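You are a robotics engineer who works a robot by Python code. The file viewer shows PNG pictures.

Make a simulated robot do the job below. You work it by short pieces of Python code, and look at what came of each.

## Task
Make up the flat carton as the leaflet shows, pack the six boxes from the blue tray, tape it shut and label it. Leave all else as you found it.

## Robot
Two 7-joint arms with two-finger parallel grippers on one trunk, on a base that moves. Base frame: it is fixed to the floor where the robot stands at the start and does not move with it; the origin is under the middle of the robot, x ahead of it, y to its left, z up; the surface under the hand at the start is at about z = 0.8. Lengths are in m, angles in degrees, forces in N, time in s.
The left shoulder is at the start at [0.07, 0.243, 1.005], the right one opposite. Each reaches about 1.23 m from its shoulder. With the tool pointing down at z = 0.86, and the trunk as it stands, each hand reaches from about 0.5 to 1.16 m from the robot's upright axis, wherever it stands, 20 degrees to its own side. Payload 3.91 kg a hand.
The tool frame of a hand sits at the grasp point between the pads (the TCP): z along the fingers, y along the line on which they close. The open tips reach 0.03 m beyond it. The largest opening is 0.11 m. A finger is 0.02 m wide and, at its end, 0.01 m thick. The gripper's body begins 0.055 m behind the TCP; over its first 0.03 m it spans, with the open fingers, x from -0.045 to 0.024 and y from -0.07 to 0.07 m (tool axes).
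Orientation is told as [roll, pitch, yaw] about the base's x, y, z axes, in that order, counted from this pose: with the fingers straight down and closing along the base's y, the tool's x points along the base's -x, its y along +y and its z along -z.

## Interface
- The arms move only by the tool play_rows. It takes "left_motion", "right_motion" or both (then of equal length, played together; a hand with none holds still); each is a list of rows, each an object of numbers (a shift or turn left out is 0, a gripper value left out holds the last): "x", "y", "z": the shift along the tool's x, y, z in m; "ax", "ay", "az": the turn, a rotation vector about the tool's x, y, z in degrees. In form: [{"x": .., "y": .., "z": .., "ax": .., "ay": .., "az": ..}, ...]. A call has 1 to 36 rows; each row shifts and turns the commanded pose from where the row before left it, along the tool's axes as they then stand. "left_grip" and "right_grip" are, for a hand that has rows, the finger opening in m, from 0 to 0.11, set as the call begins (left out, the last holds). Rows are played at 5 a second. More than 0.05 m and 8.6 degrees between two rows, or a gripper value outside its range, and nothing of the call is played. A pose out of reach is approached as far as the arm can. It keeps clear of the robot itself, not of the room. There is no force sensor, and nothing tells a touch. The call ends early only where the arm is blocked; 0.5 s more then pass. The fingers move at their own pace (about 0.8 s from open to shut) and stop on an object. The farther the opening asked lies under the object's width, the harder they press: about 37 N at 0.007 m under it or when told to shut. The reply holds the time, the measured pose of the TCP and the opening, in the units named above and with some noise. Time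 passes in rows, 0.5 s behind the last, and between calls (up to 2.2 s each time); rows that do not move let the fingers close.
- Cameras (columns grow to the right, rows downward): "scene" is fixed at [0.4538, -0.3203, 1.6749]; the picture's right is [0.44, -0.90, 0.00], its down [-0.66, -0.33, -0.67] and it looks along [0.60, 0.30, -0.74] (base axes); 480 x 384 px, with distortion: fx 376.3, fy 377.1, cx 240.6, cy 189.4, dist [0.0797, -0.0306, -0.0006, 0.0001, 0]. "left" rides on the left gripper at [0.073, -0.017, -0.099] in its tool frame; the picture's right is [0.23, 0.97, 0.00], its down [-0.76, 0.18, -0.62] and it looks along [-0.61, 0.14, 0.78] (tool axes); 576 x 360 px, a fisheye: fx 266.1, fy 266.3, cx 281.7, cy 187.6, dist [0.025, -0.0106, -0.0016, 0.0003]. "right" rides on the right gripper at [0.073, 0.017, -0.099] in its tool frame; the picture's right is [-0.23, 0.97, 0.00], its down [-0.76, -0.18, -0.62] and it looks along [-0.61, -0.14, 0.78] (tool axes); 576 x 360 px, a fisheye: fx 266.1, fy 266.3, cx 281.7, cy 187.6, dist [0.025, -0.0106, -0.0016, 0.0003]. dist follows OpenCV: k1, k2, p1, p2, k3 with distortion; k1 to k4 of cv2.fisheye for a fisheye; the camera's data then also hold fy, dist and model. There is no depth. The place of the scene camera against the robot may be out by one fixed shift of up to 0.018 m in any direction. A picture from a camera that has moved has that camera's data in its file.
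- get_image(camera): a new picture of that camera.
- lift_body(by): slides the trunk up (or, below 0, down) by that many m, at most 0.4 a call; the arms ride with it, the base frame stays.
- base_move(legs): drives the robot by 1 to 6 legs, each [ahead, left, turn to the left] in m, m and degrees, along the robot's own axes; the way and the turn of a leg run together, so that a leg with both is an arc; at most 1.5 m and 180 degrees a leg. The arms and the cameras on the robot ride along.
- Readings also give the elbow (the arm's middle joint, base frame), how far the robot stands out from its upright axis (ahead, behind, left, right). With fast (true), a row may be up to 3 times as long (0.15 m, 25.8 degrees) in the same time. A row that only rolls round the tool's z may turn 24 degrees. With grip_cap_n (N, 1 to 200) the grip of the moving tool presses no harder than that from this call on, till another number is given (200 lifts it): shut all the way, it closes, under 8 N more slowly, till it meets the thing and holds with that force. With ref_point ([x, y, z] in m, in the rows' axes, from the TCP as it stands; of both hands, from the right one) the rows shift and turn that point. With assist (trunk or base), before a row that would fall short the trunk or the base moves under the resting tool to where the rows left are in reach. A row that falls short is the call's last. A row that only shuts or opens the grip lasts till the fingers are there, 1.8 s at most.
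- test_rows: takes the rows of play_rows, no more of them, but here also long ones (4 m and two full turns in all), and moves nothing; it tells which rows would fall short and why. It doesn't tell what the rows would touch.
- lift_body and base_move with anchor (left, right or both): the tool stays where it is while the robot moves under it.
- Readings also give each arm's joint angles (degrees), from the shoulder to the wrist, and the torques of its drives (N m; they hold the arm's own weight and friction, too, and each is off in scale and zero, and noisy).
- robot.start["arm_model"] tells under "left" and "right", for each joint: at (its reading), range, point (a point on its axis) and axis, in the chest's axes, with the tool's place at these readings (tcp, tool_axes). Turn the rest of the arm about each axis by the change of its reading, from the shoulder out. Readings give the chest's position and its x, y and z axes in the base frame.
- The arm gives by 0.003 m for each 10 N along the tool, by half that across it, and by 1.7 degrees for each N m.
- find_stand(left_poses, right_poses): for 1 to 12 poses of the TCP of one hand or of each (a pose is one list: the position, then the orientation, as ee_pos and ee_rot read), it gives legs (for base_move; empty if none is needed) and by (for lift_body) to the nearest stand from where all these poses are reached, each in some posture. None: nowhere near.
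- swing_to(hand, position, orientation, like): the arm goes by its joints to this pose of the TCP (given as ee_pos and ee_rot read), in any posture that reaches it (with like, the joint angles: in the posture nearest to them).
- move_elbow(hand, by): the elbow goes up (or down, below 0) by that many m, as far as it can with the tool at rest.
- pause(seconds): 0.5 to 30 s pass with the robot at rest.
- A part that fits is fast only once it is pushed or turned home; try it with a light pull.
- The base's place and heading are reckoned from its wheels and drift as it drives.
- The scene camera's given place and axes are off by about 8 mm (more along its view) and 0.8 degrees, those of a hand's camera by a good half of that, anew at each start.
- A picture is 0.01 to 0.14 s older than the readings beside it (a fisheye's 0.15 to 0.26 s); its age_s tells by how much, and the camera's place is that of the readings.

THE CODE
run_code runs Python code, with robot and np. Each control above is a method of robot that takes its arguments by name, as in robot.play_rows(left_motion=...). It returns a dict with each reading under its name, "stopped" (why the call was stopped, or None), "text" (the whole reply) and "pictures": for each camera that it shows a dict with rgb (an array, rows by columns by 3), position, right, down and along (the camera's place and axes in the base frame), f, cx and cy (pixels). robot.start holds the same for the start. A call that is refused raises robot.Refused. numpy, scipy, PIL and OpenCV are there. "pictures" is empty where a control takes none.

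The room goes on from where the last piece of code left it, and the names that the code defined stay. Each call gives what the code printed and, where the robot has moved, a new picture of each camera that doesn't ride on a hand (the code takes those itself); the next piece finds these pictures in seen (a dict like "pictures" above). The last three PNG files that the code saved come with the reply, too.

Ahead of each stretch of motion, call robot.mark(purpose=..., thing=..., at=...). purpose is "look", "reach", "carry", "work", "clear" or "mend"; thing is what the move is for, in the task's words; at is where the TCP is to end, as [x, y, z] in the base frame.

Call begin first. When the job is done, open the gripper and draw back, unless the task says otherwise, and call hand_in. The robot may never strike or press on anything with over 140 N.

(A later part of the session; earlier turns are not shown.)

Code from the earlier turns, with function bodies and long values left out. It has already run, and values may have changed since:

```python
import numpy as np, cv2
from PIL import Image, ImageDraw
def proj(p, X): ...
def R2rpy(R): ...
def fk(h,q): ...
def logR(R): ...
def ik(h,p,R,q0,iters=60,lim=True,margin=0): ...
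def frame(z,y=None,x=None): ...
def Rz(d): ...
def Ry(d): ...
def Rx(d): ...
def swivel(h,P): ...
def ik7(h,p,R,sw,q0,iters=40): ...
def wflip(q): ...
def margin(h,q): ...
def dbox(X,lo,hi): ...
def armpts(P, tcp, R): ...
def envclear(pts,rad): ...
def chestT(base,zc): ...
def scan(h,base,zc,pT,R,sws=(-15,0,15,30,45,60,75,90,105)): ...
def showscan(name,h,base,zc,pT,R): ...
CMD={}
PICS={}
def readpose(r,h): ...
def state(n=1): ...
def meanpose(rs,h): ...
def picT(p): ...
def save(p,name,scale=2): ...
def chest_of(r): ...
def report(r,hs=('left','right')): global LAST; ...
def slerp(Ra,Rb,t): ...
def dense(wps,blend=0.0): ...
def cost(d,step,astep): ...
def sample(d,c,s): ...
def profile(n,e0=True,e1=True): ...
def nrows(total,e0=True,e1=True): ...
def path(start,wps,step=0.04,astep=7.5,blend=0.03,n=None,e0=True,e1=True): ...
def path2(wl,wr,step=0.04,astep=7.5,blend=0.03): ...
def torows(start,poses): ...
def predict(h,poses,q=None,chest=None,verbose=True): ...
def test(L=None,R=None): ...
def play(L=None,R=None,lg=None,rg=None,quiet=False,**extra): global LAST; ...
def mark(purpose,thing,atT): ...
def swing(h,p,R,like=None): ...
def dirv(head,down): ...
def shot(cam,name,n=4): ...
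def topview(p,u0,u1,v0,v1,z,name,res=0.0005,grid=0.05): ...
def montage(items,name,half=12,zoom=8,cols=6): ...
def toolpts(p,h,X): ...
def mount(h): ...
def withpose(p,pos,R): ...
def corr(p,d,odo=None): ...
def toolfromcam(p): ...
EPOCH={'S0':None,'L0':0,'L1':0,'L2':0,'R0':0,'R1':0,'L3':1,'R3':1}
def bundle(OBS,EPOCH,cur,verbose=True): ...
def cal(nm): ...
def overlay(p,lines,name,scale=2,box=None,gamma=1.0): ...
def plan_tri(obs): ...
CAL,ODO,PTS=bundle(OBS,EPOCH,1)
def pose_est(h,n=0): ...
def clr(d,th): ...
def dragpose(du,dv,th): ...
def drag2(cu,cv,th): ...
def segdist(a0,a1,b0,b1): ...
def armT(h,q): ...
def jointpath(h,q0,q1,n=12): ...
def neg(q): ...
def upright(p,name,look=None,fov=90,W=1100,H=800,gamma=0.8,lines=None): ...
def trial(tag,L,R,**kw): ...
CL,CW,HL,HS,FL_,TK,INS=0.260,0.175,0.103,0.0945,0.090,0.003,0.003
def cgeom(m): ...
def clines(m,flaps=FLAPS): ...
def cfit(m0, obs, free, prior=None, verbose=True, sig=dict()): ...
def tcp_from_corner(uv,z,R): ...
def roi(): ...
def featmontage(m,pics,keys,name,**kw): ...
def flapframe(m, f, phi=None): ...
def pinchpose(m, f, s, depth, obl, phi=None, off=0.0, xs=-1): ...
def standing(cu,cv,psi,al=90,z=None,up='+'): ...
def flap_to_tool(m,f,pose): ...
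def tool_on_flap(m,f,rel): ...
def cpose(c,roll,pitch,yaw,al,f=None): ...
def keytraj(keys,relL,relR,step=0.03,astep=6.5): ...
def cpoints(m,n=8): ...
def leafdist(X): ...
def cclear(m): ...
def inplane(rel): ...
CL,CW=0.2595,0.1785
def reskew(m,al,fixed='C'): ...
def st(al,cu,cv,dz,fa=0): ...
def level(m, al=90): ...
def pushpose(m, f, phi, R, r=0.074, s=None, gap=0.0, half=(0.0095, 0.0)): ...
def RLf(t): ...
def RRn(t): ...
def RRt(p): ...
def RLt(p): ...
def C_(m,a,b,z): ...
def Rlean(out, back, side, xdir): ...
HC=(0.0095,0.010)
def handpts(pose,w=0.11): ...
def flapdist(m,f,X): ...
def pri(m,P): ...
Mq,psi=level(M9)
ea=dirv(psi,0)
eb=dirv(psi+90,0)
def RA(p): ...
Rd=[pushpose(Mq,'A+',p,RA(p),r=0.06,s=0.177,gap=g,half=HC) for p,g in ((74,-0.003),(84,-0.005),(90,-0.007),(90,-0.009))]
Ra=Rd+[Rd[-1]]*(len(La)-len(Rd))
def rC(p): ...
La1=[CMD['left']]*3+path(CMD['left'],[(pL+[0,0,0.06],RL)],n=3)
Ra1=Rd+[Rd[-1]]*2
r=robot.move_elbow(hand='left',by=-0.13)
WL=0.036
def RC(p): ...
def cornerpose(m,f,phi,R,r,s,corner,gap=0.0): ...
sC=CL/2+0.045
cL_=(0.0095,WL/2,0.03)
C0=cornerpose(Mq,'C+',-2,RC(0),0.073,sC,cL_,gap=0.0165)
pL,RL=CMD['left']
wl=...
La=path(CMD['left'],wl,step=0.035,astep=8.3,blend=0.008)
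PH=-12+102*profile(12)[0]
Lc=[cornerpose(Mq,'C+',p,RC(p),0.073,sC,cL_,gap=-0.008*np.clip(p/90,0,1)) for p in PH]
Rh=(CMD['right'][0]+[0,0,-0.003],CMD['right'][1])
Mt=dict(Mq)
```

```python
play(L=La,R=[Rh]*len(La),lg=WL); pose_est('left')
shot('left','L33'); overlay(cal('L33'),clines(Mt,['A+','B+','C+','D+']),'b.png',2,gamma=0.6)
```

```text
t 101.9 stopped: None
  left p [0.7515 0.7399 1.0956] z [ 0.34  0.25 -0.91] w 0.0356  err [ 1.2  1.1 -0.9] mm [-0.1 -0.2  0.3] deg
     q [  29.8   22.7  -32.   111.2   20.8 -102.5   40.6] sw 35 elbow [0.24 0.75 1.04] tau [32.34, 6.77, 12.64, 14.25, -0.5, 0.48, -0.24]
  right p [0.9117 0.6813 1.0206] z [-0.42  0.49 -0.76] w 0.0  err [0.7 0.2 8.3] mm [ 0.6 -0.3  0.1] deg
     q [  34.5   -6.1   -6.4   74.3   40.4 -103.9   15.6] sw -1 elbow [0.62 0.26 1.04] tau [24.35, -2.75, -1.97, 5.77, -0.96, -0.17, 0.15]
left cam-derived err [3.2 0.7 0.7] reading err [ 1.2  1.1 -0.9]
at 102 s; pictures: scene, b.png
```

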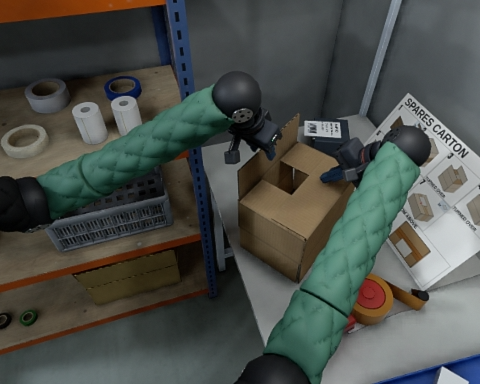

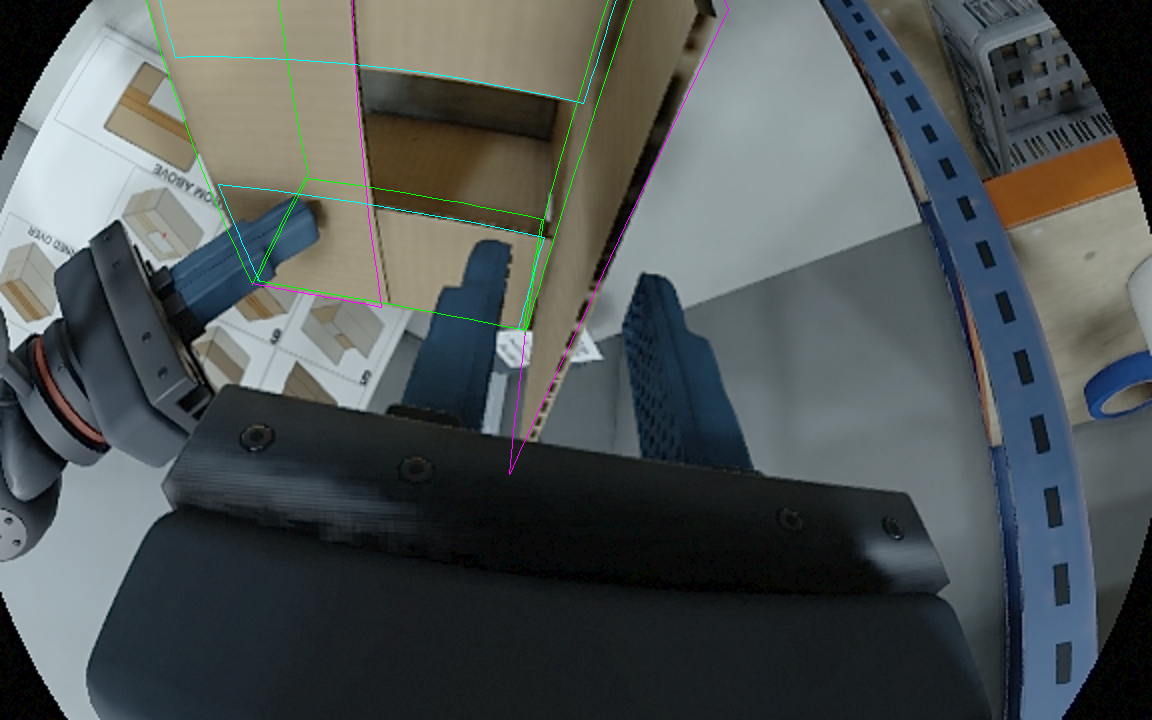

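```python
mark('work','long flaps',Lc[-1][0])
play(L=Lc); pose_est('left'); pose_est('right')
shot('left','L34'); shot('right','R34'); shot('scene','S34'); Mt['f']['C+']=90
overlay(cal('L34'),clines(Mt,['A+','C+']),'b.png',2,gamma=0.6); overlay(cal('R34'),clines(Mt,['A+','C+']),'c.png',2,gamma=0.6)
overlay(cal('S34'),clines(Mt,['A+','C+','D-','A-']),'a.png',4,box=(200,80,440,320))
```

```text
t 104.5 stopped: None
  left p [0.8075 0.6621 1.0243] z [ 0.35  0.25 -0.9 ] w 0.0358  err [ 2.2 -1.1  6.6] mm [ 0.2 -0.6  0.1] deg
     q [ 28.8  15.8 -38.7 104.1  13.1 -97.1  43.9] sw 32 elbow [0.28 0.69 1.02] tau [23.54, 1.37, 6.85, 10.75, 0.93, -0.3, -0.12]
left cam-derived err [ 4.1 -1.   6.6] reading err [ 2.2 -1.1  6.6]
right cam-derived err [ 3.6 -0.3  7.9] reading err [ 1.3 -0.2  7.4]
at 105 s; pictures: scene, b.png, c.png, a.png
```

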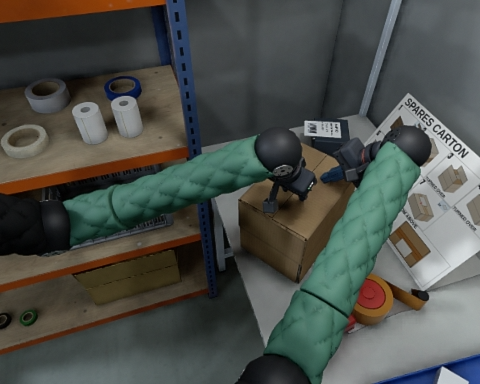

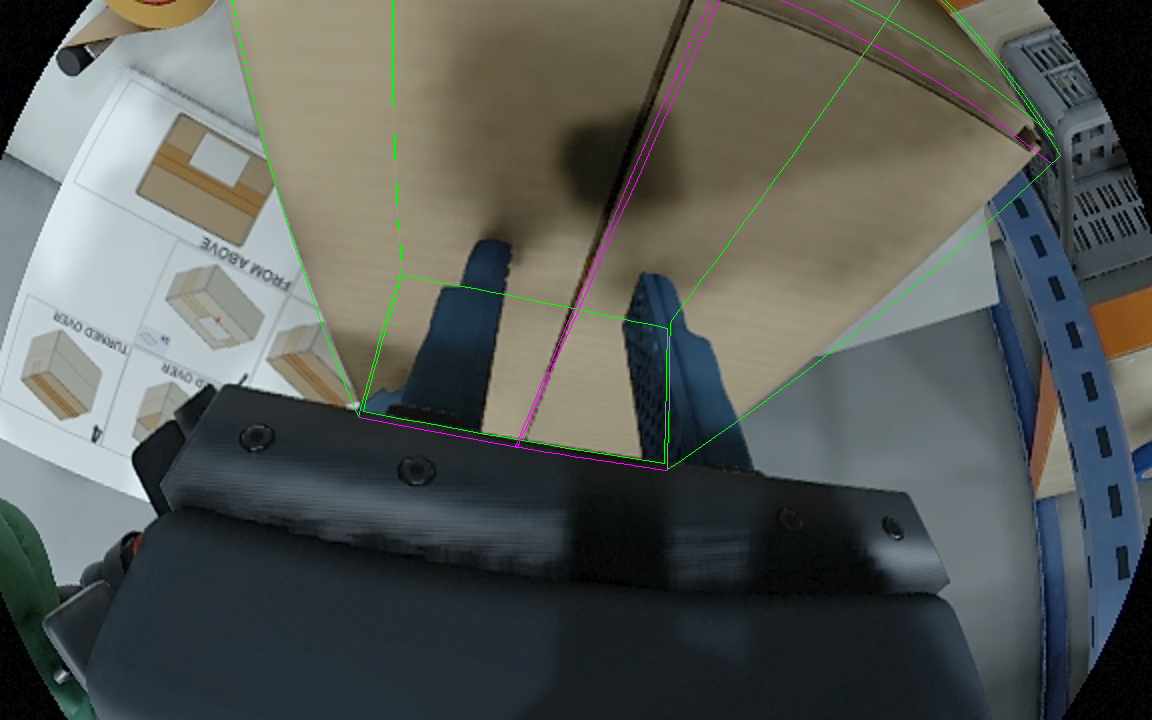

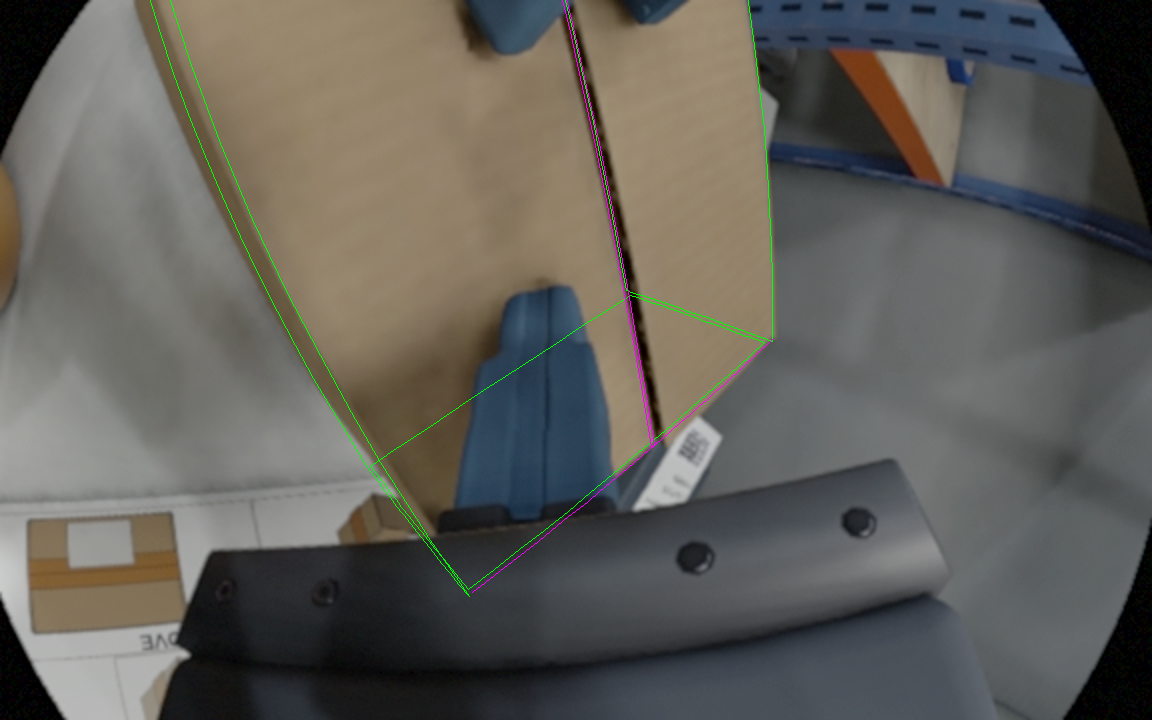

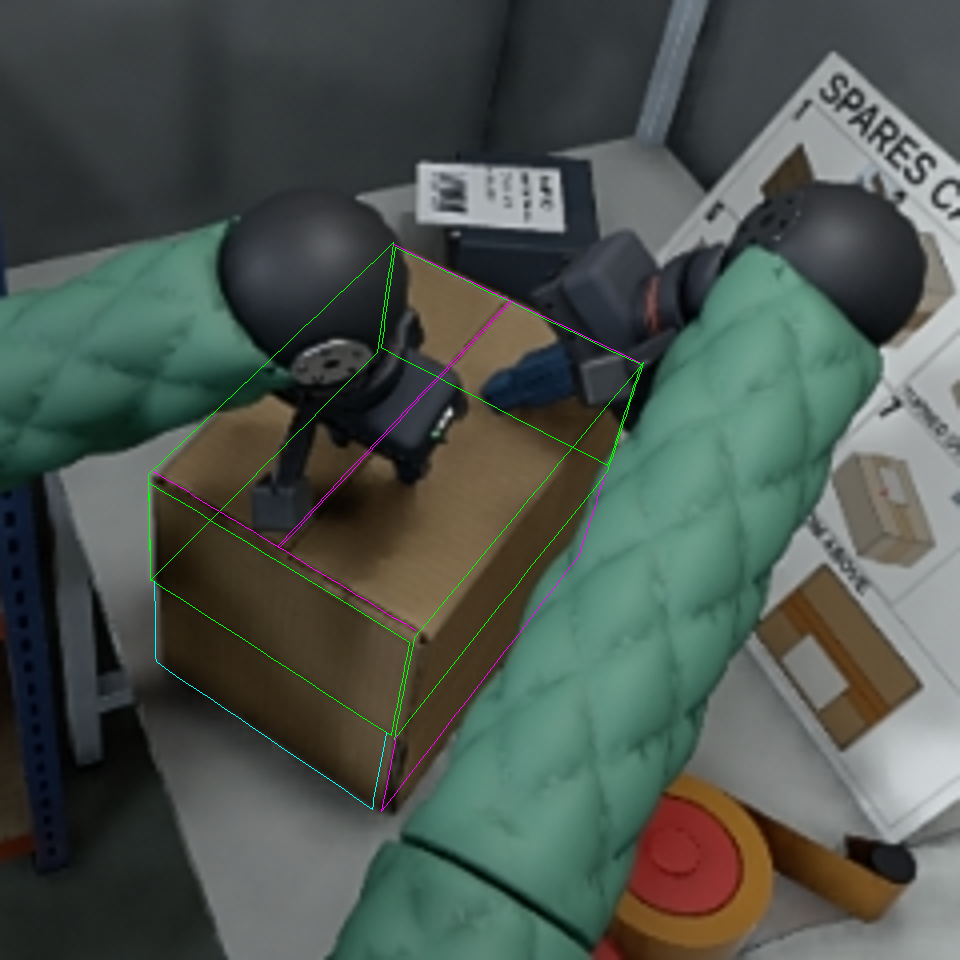

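```python
import inspect
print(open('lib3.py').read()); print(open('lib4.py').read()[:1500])
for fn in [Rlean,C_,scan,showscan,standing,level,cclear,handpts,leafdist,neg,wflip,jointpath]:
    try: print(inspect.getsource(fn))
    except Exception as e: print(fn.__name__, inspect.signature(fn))
S=shot('scene','S35'); Lp=shot('left','L35'); Rp=shot('right','R35')
save(cal('S35'),'s.png',3); save(cal('L35'),'l.png',2); save(cal('R35'),'r.png',2)
```

```text
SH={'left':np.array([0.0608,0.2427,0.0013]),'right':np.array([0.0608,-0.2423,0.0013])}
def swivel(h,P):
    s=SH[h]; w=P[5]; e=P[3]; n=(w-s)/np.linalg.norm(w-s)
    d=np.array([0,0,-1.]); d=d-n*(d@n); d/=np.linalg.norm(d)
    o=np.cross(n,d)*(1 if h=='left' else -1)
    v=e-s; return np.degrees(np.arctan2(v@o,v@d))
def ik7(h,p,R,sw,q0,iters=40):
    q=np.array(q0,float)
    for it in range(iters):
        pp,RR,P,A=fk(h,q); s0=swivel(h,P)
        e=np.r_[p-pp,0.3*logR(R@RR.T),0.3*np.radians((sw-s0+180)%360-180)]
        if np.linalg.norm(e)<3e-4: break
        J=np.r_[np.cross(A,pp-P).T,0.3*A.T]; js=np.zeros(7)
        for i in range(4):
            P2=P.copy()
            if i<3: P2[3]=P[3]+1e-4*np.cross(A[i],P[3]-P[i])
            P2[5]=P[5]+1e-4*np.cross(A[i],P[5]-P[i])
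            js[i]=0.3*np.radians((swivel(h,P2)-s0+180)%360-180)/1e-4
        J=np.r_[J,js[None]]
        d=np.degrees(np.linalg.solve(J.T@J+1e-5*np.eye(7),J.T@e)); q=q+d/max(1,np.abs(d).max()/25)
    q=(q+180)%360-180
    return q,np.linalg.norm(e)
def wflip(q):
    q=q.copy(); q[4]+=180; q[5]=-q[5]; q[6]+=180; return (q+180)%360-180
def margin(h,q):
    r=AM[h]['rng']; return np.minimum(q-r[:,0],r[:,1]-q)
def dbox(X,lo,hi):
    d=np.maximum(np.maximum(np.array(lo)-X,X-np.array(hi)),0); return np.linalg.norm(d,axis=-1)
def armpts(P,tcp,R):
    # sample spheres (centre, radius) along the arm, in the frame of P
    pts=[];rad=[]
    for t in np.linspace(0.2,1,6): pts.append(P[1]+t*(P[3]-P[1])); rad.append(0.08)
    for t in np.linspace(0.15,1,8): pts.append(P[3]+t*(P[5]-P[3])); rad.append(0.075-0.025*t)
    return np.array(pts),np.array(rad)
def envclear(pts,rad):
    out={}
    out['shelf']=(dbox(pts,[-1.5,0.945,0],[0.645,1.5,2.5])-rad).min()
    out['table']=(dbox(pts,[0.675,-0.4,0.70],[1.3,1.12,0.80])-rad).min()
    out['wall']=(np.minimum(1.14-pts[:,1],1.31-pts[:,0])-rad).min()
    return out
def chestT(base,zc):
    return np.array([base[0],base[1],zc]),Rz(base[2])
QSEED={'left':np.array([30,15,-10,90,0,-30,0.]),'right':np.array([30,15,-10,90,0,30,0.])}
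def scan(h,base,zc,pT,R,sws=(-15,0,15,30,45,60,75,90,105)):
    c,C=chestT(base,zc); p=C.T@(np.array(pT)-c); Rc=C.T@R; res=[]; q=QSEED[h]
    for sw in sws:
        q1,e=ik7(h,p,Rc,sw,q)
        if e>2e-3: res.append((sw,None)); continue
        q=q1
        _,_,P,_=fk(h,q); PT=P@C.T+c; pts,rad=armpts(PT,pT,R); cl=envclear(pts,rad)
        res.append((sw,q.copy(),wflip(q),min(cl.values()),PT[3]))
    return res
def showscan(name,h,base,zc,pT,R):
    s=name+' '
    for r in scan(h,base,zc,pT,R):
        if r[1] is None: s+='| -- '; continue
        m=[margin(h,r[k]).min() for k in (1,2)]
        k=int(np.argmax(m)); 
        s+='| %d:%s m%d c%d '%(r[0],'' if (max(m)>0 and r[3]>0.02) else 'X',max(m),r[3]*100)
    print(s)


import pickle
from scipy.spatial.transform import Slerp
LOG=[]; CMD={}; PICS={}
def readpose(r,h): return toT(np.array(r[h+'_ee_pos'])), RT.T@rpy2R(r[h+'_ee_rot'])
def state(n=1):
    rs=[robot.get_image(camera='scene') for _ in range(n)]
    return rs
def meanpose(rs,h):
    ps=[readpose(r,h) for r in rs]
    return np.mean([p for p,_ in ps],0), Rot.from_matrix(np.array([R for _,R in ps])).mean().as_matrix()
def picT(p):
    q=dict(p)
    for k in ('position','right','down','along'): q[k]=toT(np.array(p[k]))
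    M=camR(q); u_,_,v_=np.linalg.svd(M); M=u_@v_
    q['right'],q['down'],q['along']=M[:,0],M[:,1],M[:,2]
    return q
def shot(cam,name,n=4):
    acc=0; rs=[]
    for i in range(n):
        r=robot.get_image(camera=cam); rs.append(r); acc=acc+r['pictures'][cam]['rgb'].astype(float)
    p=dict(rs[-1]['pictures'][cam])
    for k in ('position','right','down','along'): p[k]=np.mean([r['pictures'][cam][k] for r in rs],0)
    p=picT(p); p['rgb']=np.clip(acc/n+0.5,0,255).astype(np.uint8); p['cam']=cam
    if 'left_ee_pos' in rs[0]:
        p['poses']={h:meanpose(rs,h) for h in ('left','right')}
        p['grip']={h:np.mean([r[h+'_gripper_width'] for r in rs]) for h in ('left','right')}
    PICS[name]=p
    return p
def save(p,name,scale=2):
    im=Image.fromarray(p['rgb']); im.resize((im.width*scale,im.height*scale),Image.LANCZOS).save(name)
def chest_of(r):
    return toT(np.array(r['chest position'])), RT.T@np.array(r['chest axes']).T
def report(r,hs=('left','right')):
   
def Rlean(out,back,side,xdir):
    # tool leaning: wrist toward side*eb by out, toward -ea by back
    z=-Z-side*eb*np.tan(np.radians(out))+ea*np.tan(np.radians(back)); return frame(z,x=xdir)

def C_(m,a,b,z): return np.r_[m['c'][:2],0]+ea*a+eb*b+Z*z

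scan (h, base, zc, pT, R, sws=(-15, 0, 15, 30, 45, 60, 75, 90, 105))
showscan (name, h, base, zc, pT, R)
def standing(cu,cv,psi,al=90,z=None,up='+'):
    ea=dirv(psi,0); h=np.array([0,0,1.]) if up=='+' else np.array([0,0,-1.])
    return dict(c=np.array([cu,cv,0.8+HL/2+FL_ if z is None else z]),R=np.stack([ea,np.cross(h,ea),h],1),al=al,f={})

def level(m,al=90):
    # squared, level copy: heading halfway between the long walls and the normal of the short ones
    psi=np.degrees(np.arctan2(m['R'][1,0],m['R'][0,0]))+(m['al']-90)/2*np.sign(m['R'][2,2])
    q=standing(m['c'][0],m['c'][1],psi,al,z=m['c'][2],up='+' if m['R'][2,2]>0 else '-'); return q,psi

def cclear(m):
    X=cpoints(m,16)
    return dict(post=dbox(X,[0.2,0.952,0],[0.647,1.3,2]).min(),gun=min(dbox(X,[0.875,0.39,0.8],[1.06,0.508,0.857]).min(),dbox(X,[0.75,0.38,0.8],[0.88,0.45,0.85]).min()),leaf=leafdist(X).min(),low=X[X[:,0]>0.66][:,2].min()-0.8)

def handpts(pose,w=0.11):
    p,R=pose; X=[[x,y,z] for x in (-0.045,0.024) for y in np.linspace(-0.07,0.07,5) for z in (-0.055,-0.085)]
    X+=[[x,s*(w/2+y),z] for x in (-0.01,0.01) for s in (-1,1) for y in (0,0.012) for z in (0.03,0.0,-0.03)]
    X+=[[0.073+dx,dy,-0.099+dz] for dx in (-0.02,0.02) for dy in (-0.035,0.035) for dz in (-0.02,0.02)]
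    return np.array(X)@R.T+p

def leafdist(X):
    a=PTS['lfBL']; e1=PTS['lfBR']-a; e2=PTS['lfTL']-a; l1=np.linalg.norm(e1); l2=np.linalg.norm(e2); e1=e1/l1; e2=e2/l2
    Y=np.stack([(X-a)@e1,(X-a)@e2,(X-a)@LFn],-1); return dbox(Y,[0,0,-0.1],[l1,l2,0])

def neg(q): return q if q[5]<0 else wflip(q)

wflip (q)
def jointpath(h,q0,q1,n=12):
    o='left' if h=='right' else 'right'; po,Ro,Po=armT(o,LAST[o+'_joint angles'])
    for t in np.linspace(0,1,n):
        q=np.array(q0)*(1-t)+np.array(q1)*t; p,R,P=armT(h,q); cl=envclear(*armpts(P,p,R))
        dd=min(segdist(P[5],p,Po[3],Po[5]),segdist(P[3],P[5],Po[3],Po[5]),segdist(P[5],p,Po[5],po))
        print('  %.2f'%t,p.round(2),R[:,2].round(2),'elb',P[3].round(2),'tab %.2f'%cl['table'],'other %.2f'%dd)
at 105 s; pictures: s.png, l.png, r.png
```

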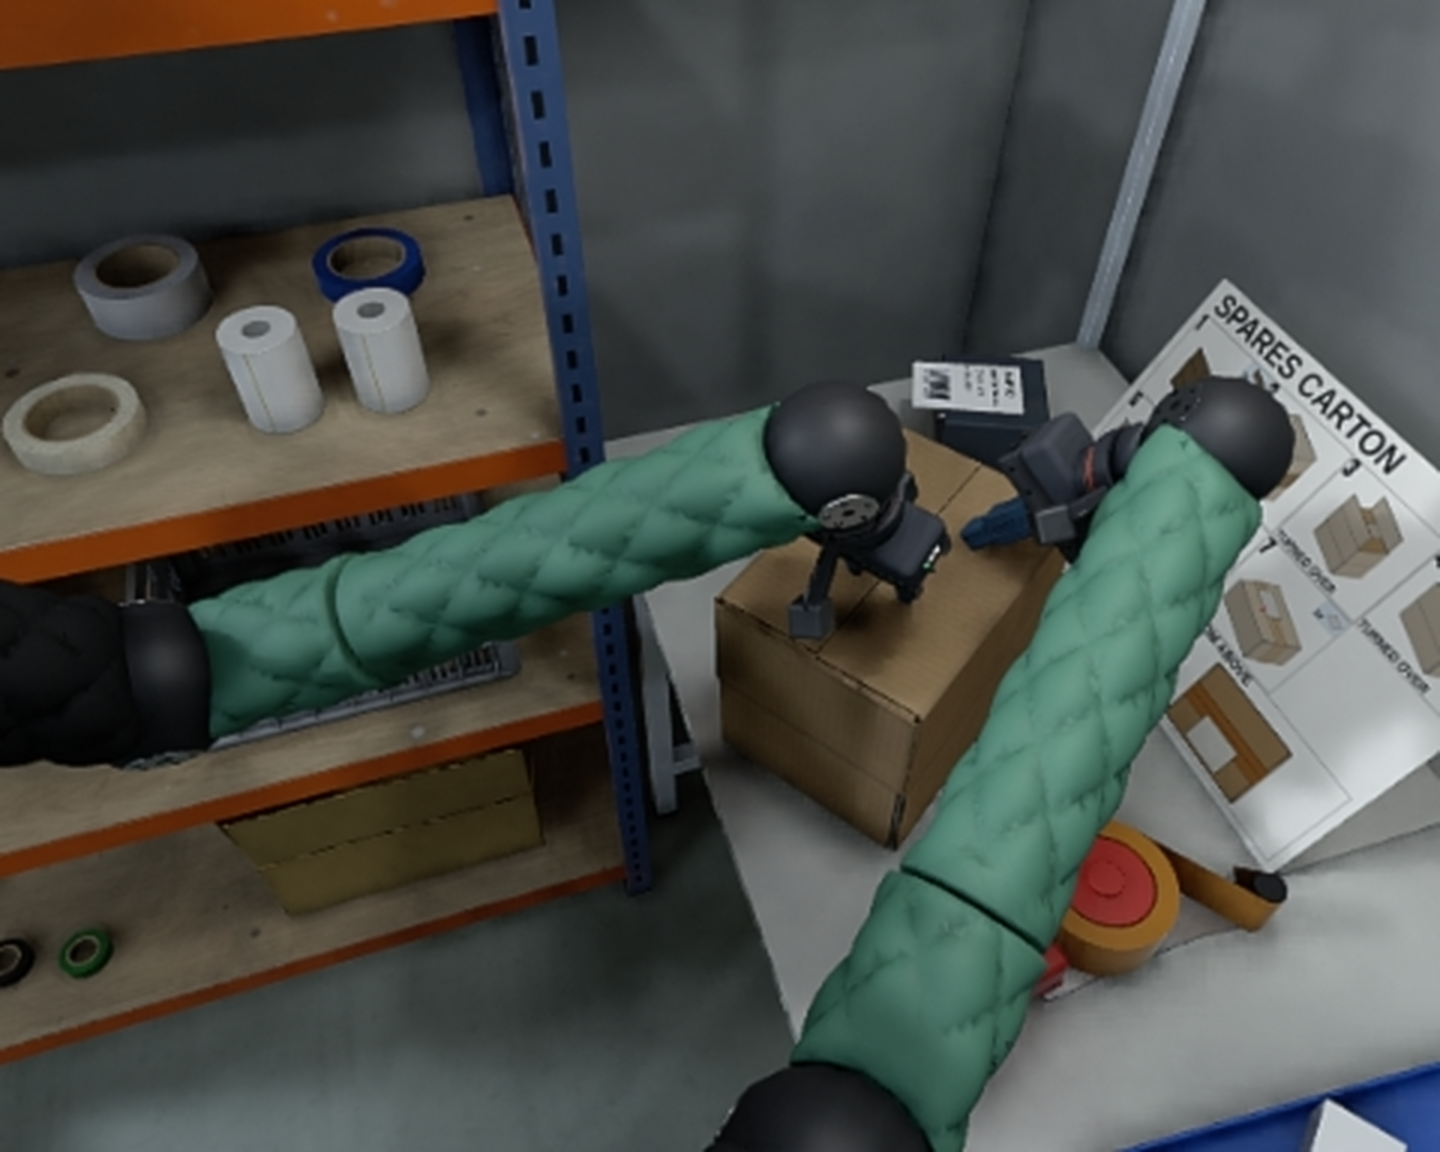

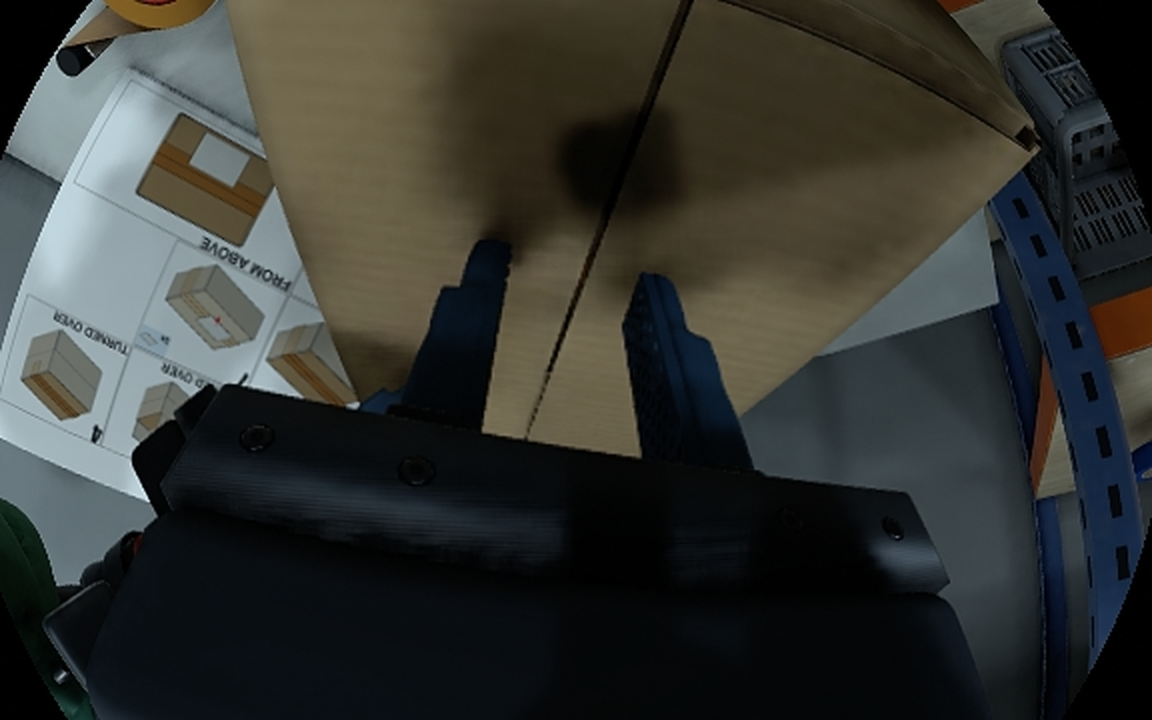

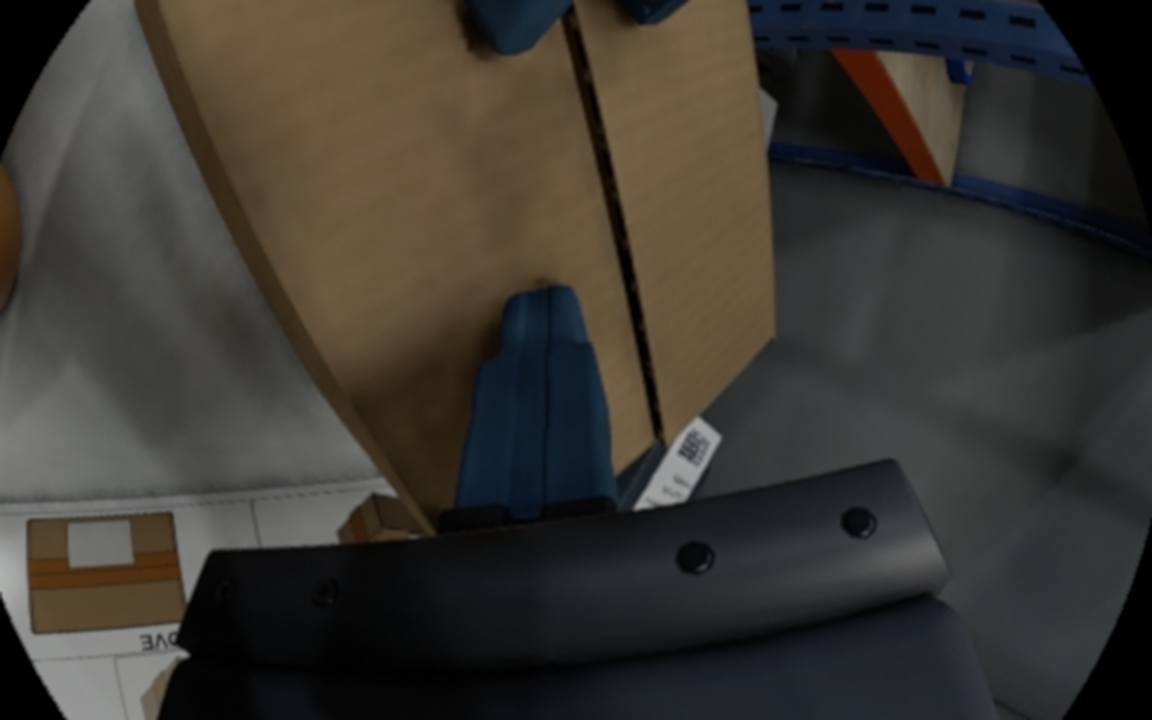

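```python
G0=np.array([0.92,0.43,0.83])
for nm,p in PICS.items():
    if nm=='_tmp': continue
    uv=proj(p,G0); d=np.linalg.norm(p['position']-G0)
    H,W=p['rgb'].shape[:2]
    if 0<uv[0]<W and 0<uv[1]<H and p['cam']!='scene': print(nm,uv.round(0),'d %.2f'%d,p['position'].round(2))
print(EPOCH)
print({k:np.round(v,3) for k,v in PTS.items()})
```

```text
R0 [276. 275.] d 0.42 [0.63 0.23 1.06]
R1 [278. 153.] d 0.69 [0.63 0.23 1.42]
L1 [39. 76.] d 0.99 [0.23 0.73 1.47]
L2 [ 79. 173.] d 0.68 [0.32 0.66 1.04]
L3 [47. 97.] d 0.46 [0.66 0.75 1.04]
R3 [345.  66.] d 0.62 [0.85 0.25 1.42]
L6 [ 20. 220.] d 0.41 [0.7  0.77 0.93]
L18 [255. 246.] d 0.59 [0.43 0.75 0.78]
L19 [255. 267.] d 0.55 [0.48 0.77 0.79]
L22 [450. 181.] d 0.53 [0.74 0.74 1.23]
L23 [459. 178.] d 0.50 [0.75 0.75 1.19]
R23 [121.   7.] d 0.36 [0.77 0.55 1.14]
L24 [460. 129.] d 0.49 [0.7  0.67 1.19]
L25 [458. 176.] d 0.51 [0.76 0.75 1.19]
L26 [381. 189.] d 0.54 [1.05 0.82 1.18]
R26 [121.  85.] d 0.46 [0.6  0.55 1.14]
L27 [424. 178.] d 0.43 [0.98 0.77 1.09]
R27 [72. 92.] d 0.37 [0.69 0.6  1.07]
L28 [410. 163.] d 0.47 [0.98 0.78 1.14]
R28 [87. 70.] d 0.41 [0.68 0.6  1.11]
L29 [413. 171.] d 0.46 [0.97 0.78 1.12]
R29 [73. 72.] d 0.39 [0.69 0.6  1.09]
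L30 [203. 219.] d 0.50 [0.78 0.77 1.16]
R30 [85. 18.] d 0.36 [0.9  0.52 1.17]
L31 [197. 245.] d 0.46 [0.77 0.77 1.1 ]
L32 [204. 219.] d 0.49 [0.77 0.77 1.16]
{'S0': None, 'L0': 0, 'L1': 0, 'L2': 0, 'R0': 0, 'R1': 0, 'L3': 1, 'R3': 1, 'L4': 1}
{'cBL': array([0.969, 1.058, 0.803]), 'cBR': array([0.96 , 0.622, 0.811]), 'cFL': array([0.692, 1.057, 0.807]), 'cFR': array([0.679, 0.629, 0.809]), 'f1': array([0.774, 0.881, 0.808]), 'f2': array([0.777, 0.884, 0.812]), 'f3': array([0.877, 0.884, 0.806]), 'f4': array([0.881, 1.068, 0.8  ]), 'f5': array([0.781, 1.061, 0.804]), 'f6': array([0.874, 0.62 , 0.808]), 'hub': array([0.931, 0.454, 0.854]), 'lb1': array([1.013, 1.063, 0.869]), 'lb2': array([1.117, 1.012, 0.88 ]), 'lb3': array([1.09 , 0.943, 0.875]), 'lb4': array([0.986, 0.993, 0.868]), 'lfBL': array([1.061, 0.863, 0.801]), 'lfBR': array([1.082, 0.446, 0.804]), 'lfTL': array([1.211, 0.871, 1.062]), 'nR1': array([0.764, 0.625, 0.811]), 'r1': array([0.364, 1.063, 1.04 ]), 'r2': array([0.464, 1.067, 1.04 ]), 'rol': array([1.047, 0.418, 0.852]), 'sBi': array([0.876, 0.88 , 0.811]), 'sBo': array([0.963, 0.882, 0.807]), 'sFi': array([0.775, 0.883, 0.812]), 'sFo': array([0.686, 0.884, 0.813])}
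at 105 s; pictures: none, as the robot has not moved
```

```python
def gunview(nm,fov=45,W=700,H=500):
    return upright(cal(nm),None,look=G0,fov=fov,W=W,H=H,gamma=0.7)
def tile(ims,name,cols=2):
    w=max(i.width for i in ims); h=max(i.height for i in ims); rows=(len(ims)+cols-1)//cols
    M=Image.new('RGB',(w*cols,h*rows))
    for k,i in enumerate(ims): M.paste(i,((k%cols)*w,(k//cols)*h))
    M.save(name)
def lab(q,t):
    im=Image.fromarray(q['rgb']); ImageDraw.Draw(im).text((5,5),t,fill=(255,255,0)); return im
tile([lab(gunview(n,f),n) for n,f in (('R0',50),('R1',35),('R3',38),('S1',25))],'a.png')
tile([lab(gunview(n,f),n) for n,f in (('L24',48),('L27',52),('L19',40),('L6',50))],'b.png')
tile([lab(gunview(n,f),n) for n,f in (('L26',44),('L25',46),('R26',48),('R27',56))],'c.png')
```

```text
at 105 s; pictures: a.png, b.png, c.png
```

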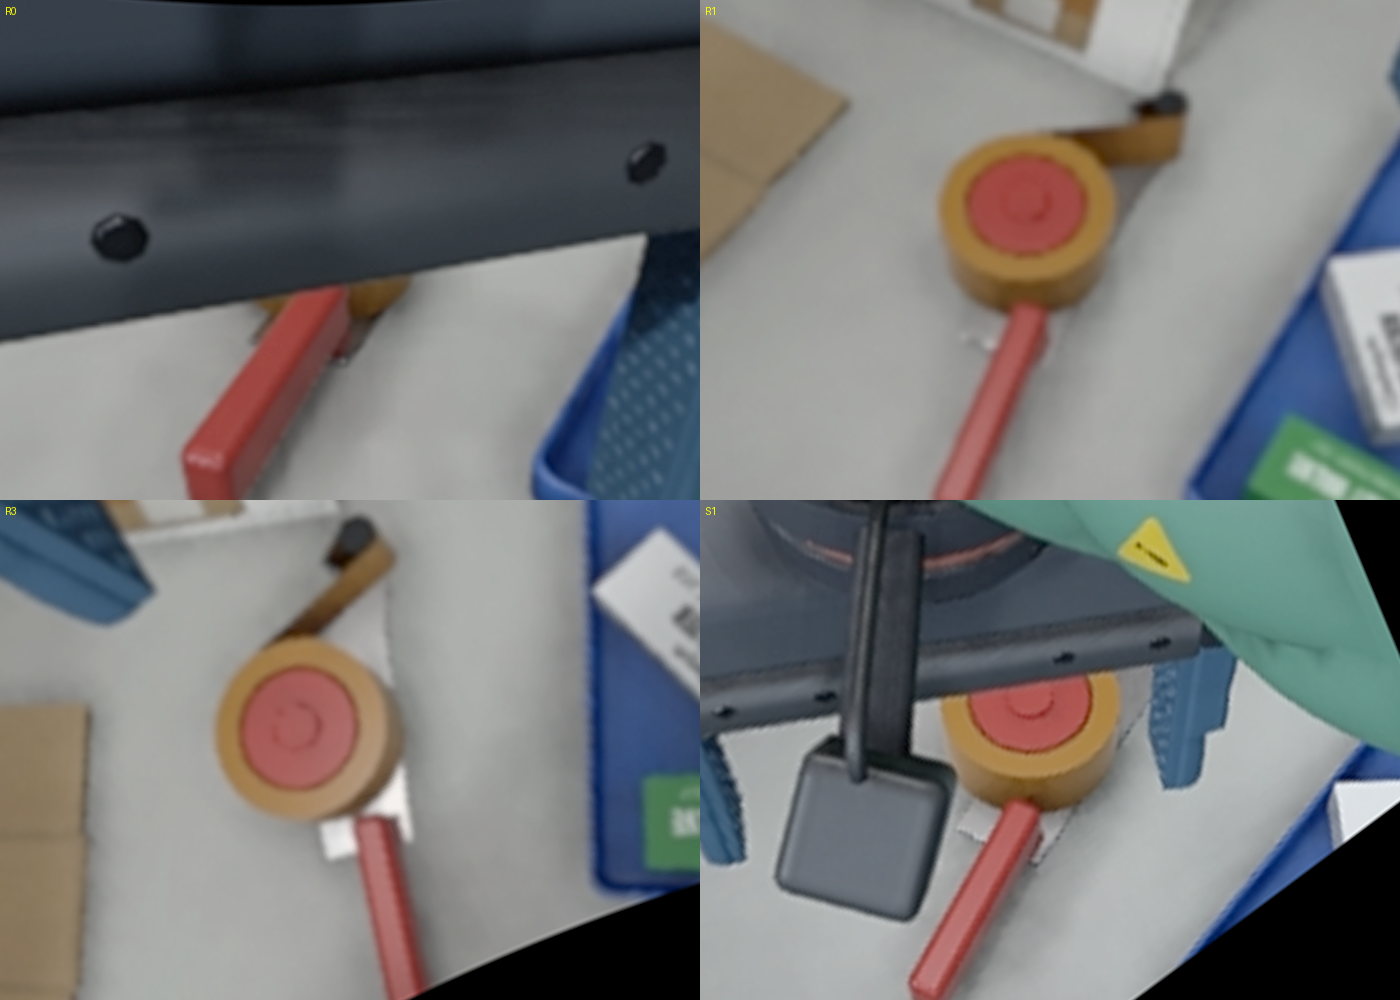

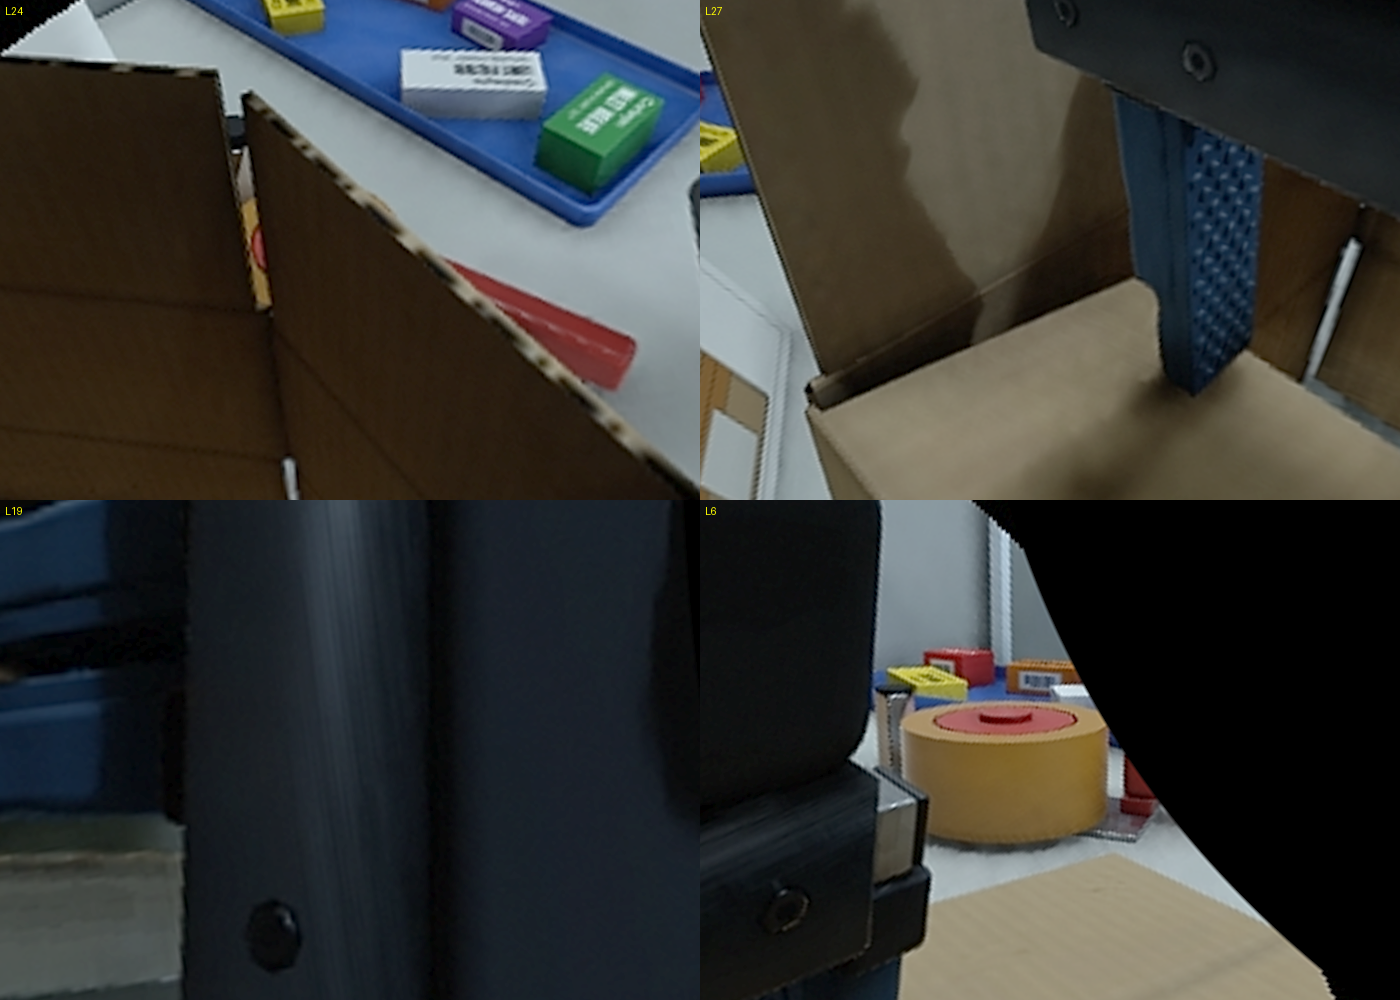

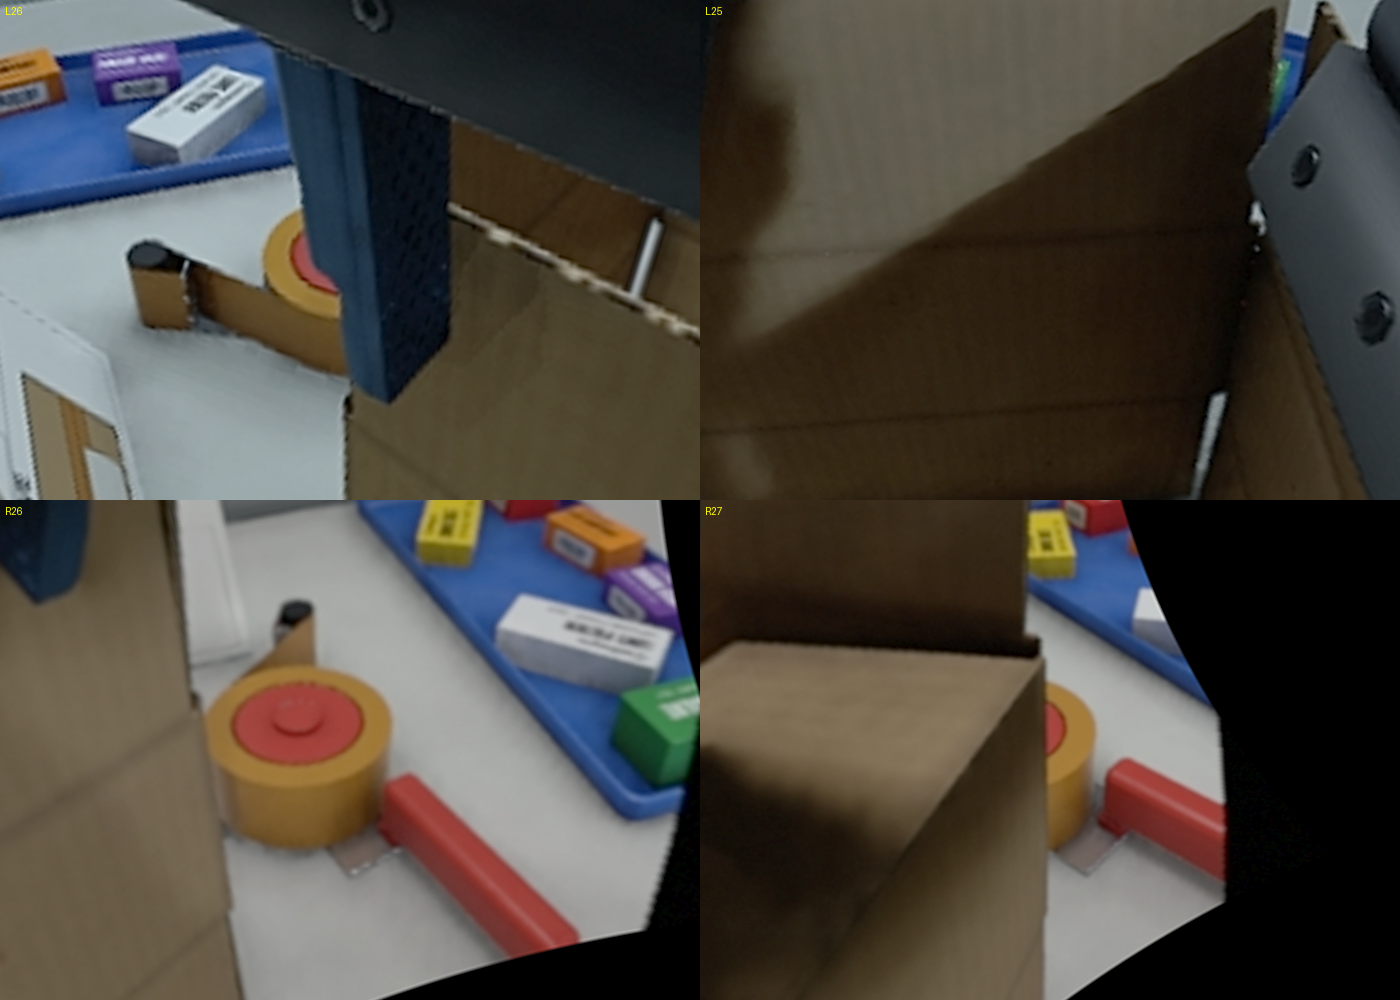

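```python
RO=np.array([1.04,0.425,0.83])
def zv(nm,look,fov,W=460,H=460,gamma=0.7,lines=None): 
    q=upright(cal(nm),None,look=look,fov=fov,W=W,H=H,gamma=gamma)
    im=overlay(q,lines or [],None,scale=1); ImageDraw.Draw(im).text((5,5),nm,fill=(255,255,0)); return im
tile([zv('L26',RO,14),zv('L6',RO,14),zv('R3',RO,12),zv('R26',RO,12),zv('S35',RO,8),zv('L35',RO,16)],'a.png',3)
names=[n for n in PICS if n.startswith('S')]
ims=[topview(cal(n),0.73,1.09,0.34,0.53,0.852,None,res=0.0005,grid=0.05) for n in ('R3','R1','S35','S22')]
tile(ims,'b.png',4)
tile([zv(n,RO,8) for n in ['S2','S6','S13','S20','S22','S26']],'c.png',3)
```

```text
at 105 s; pictures: a.png, b.png, c.png
```

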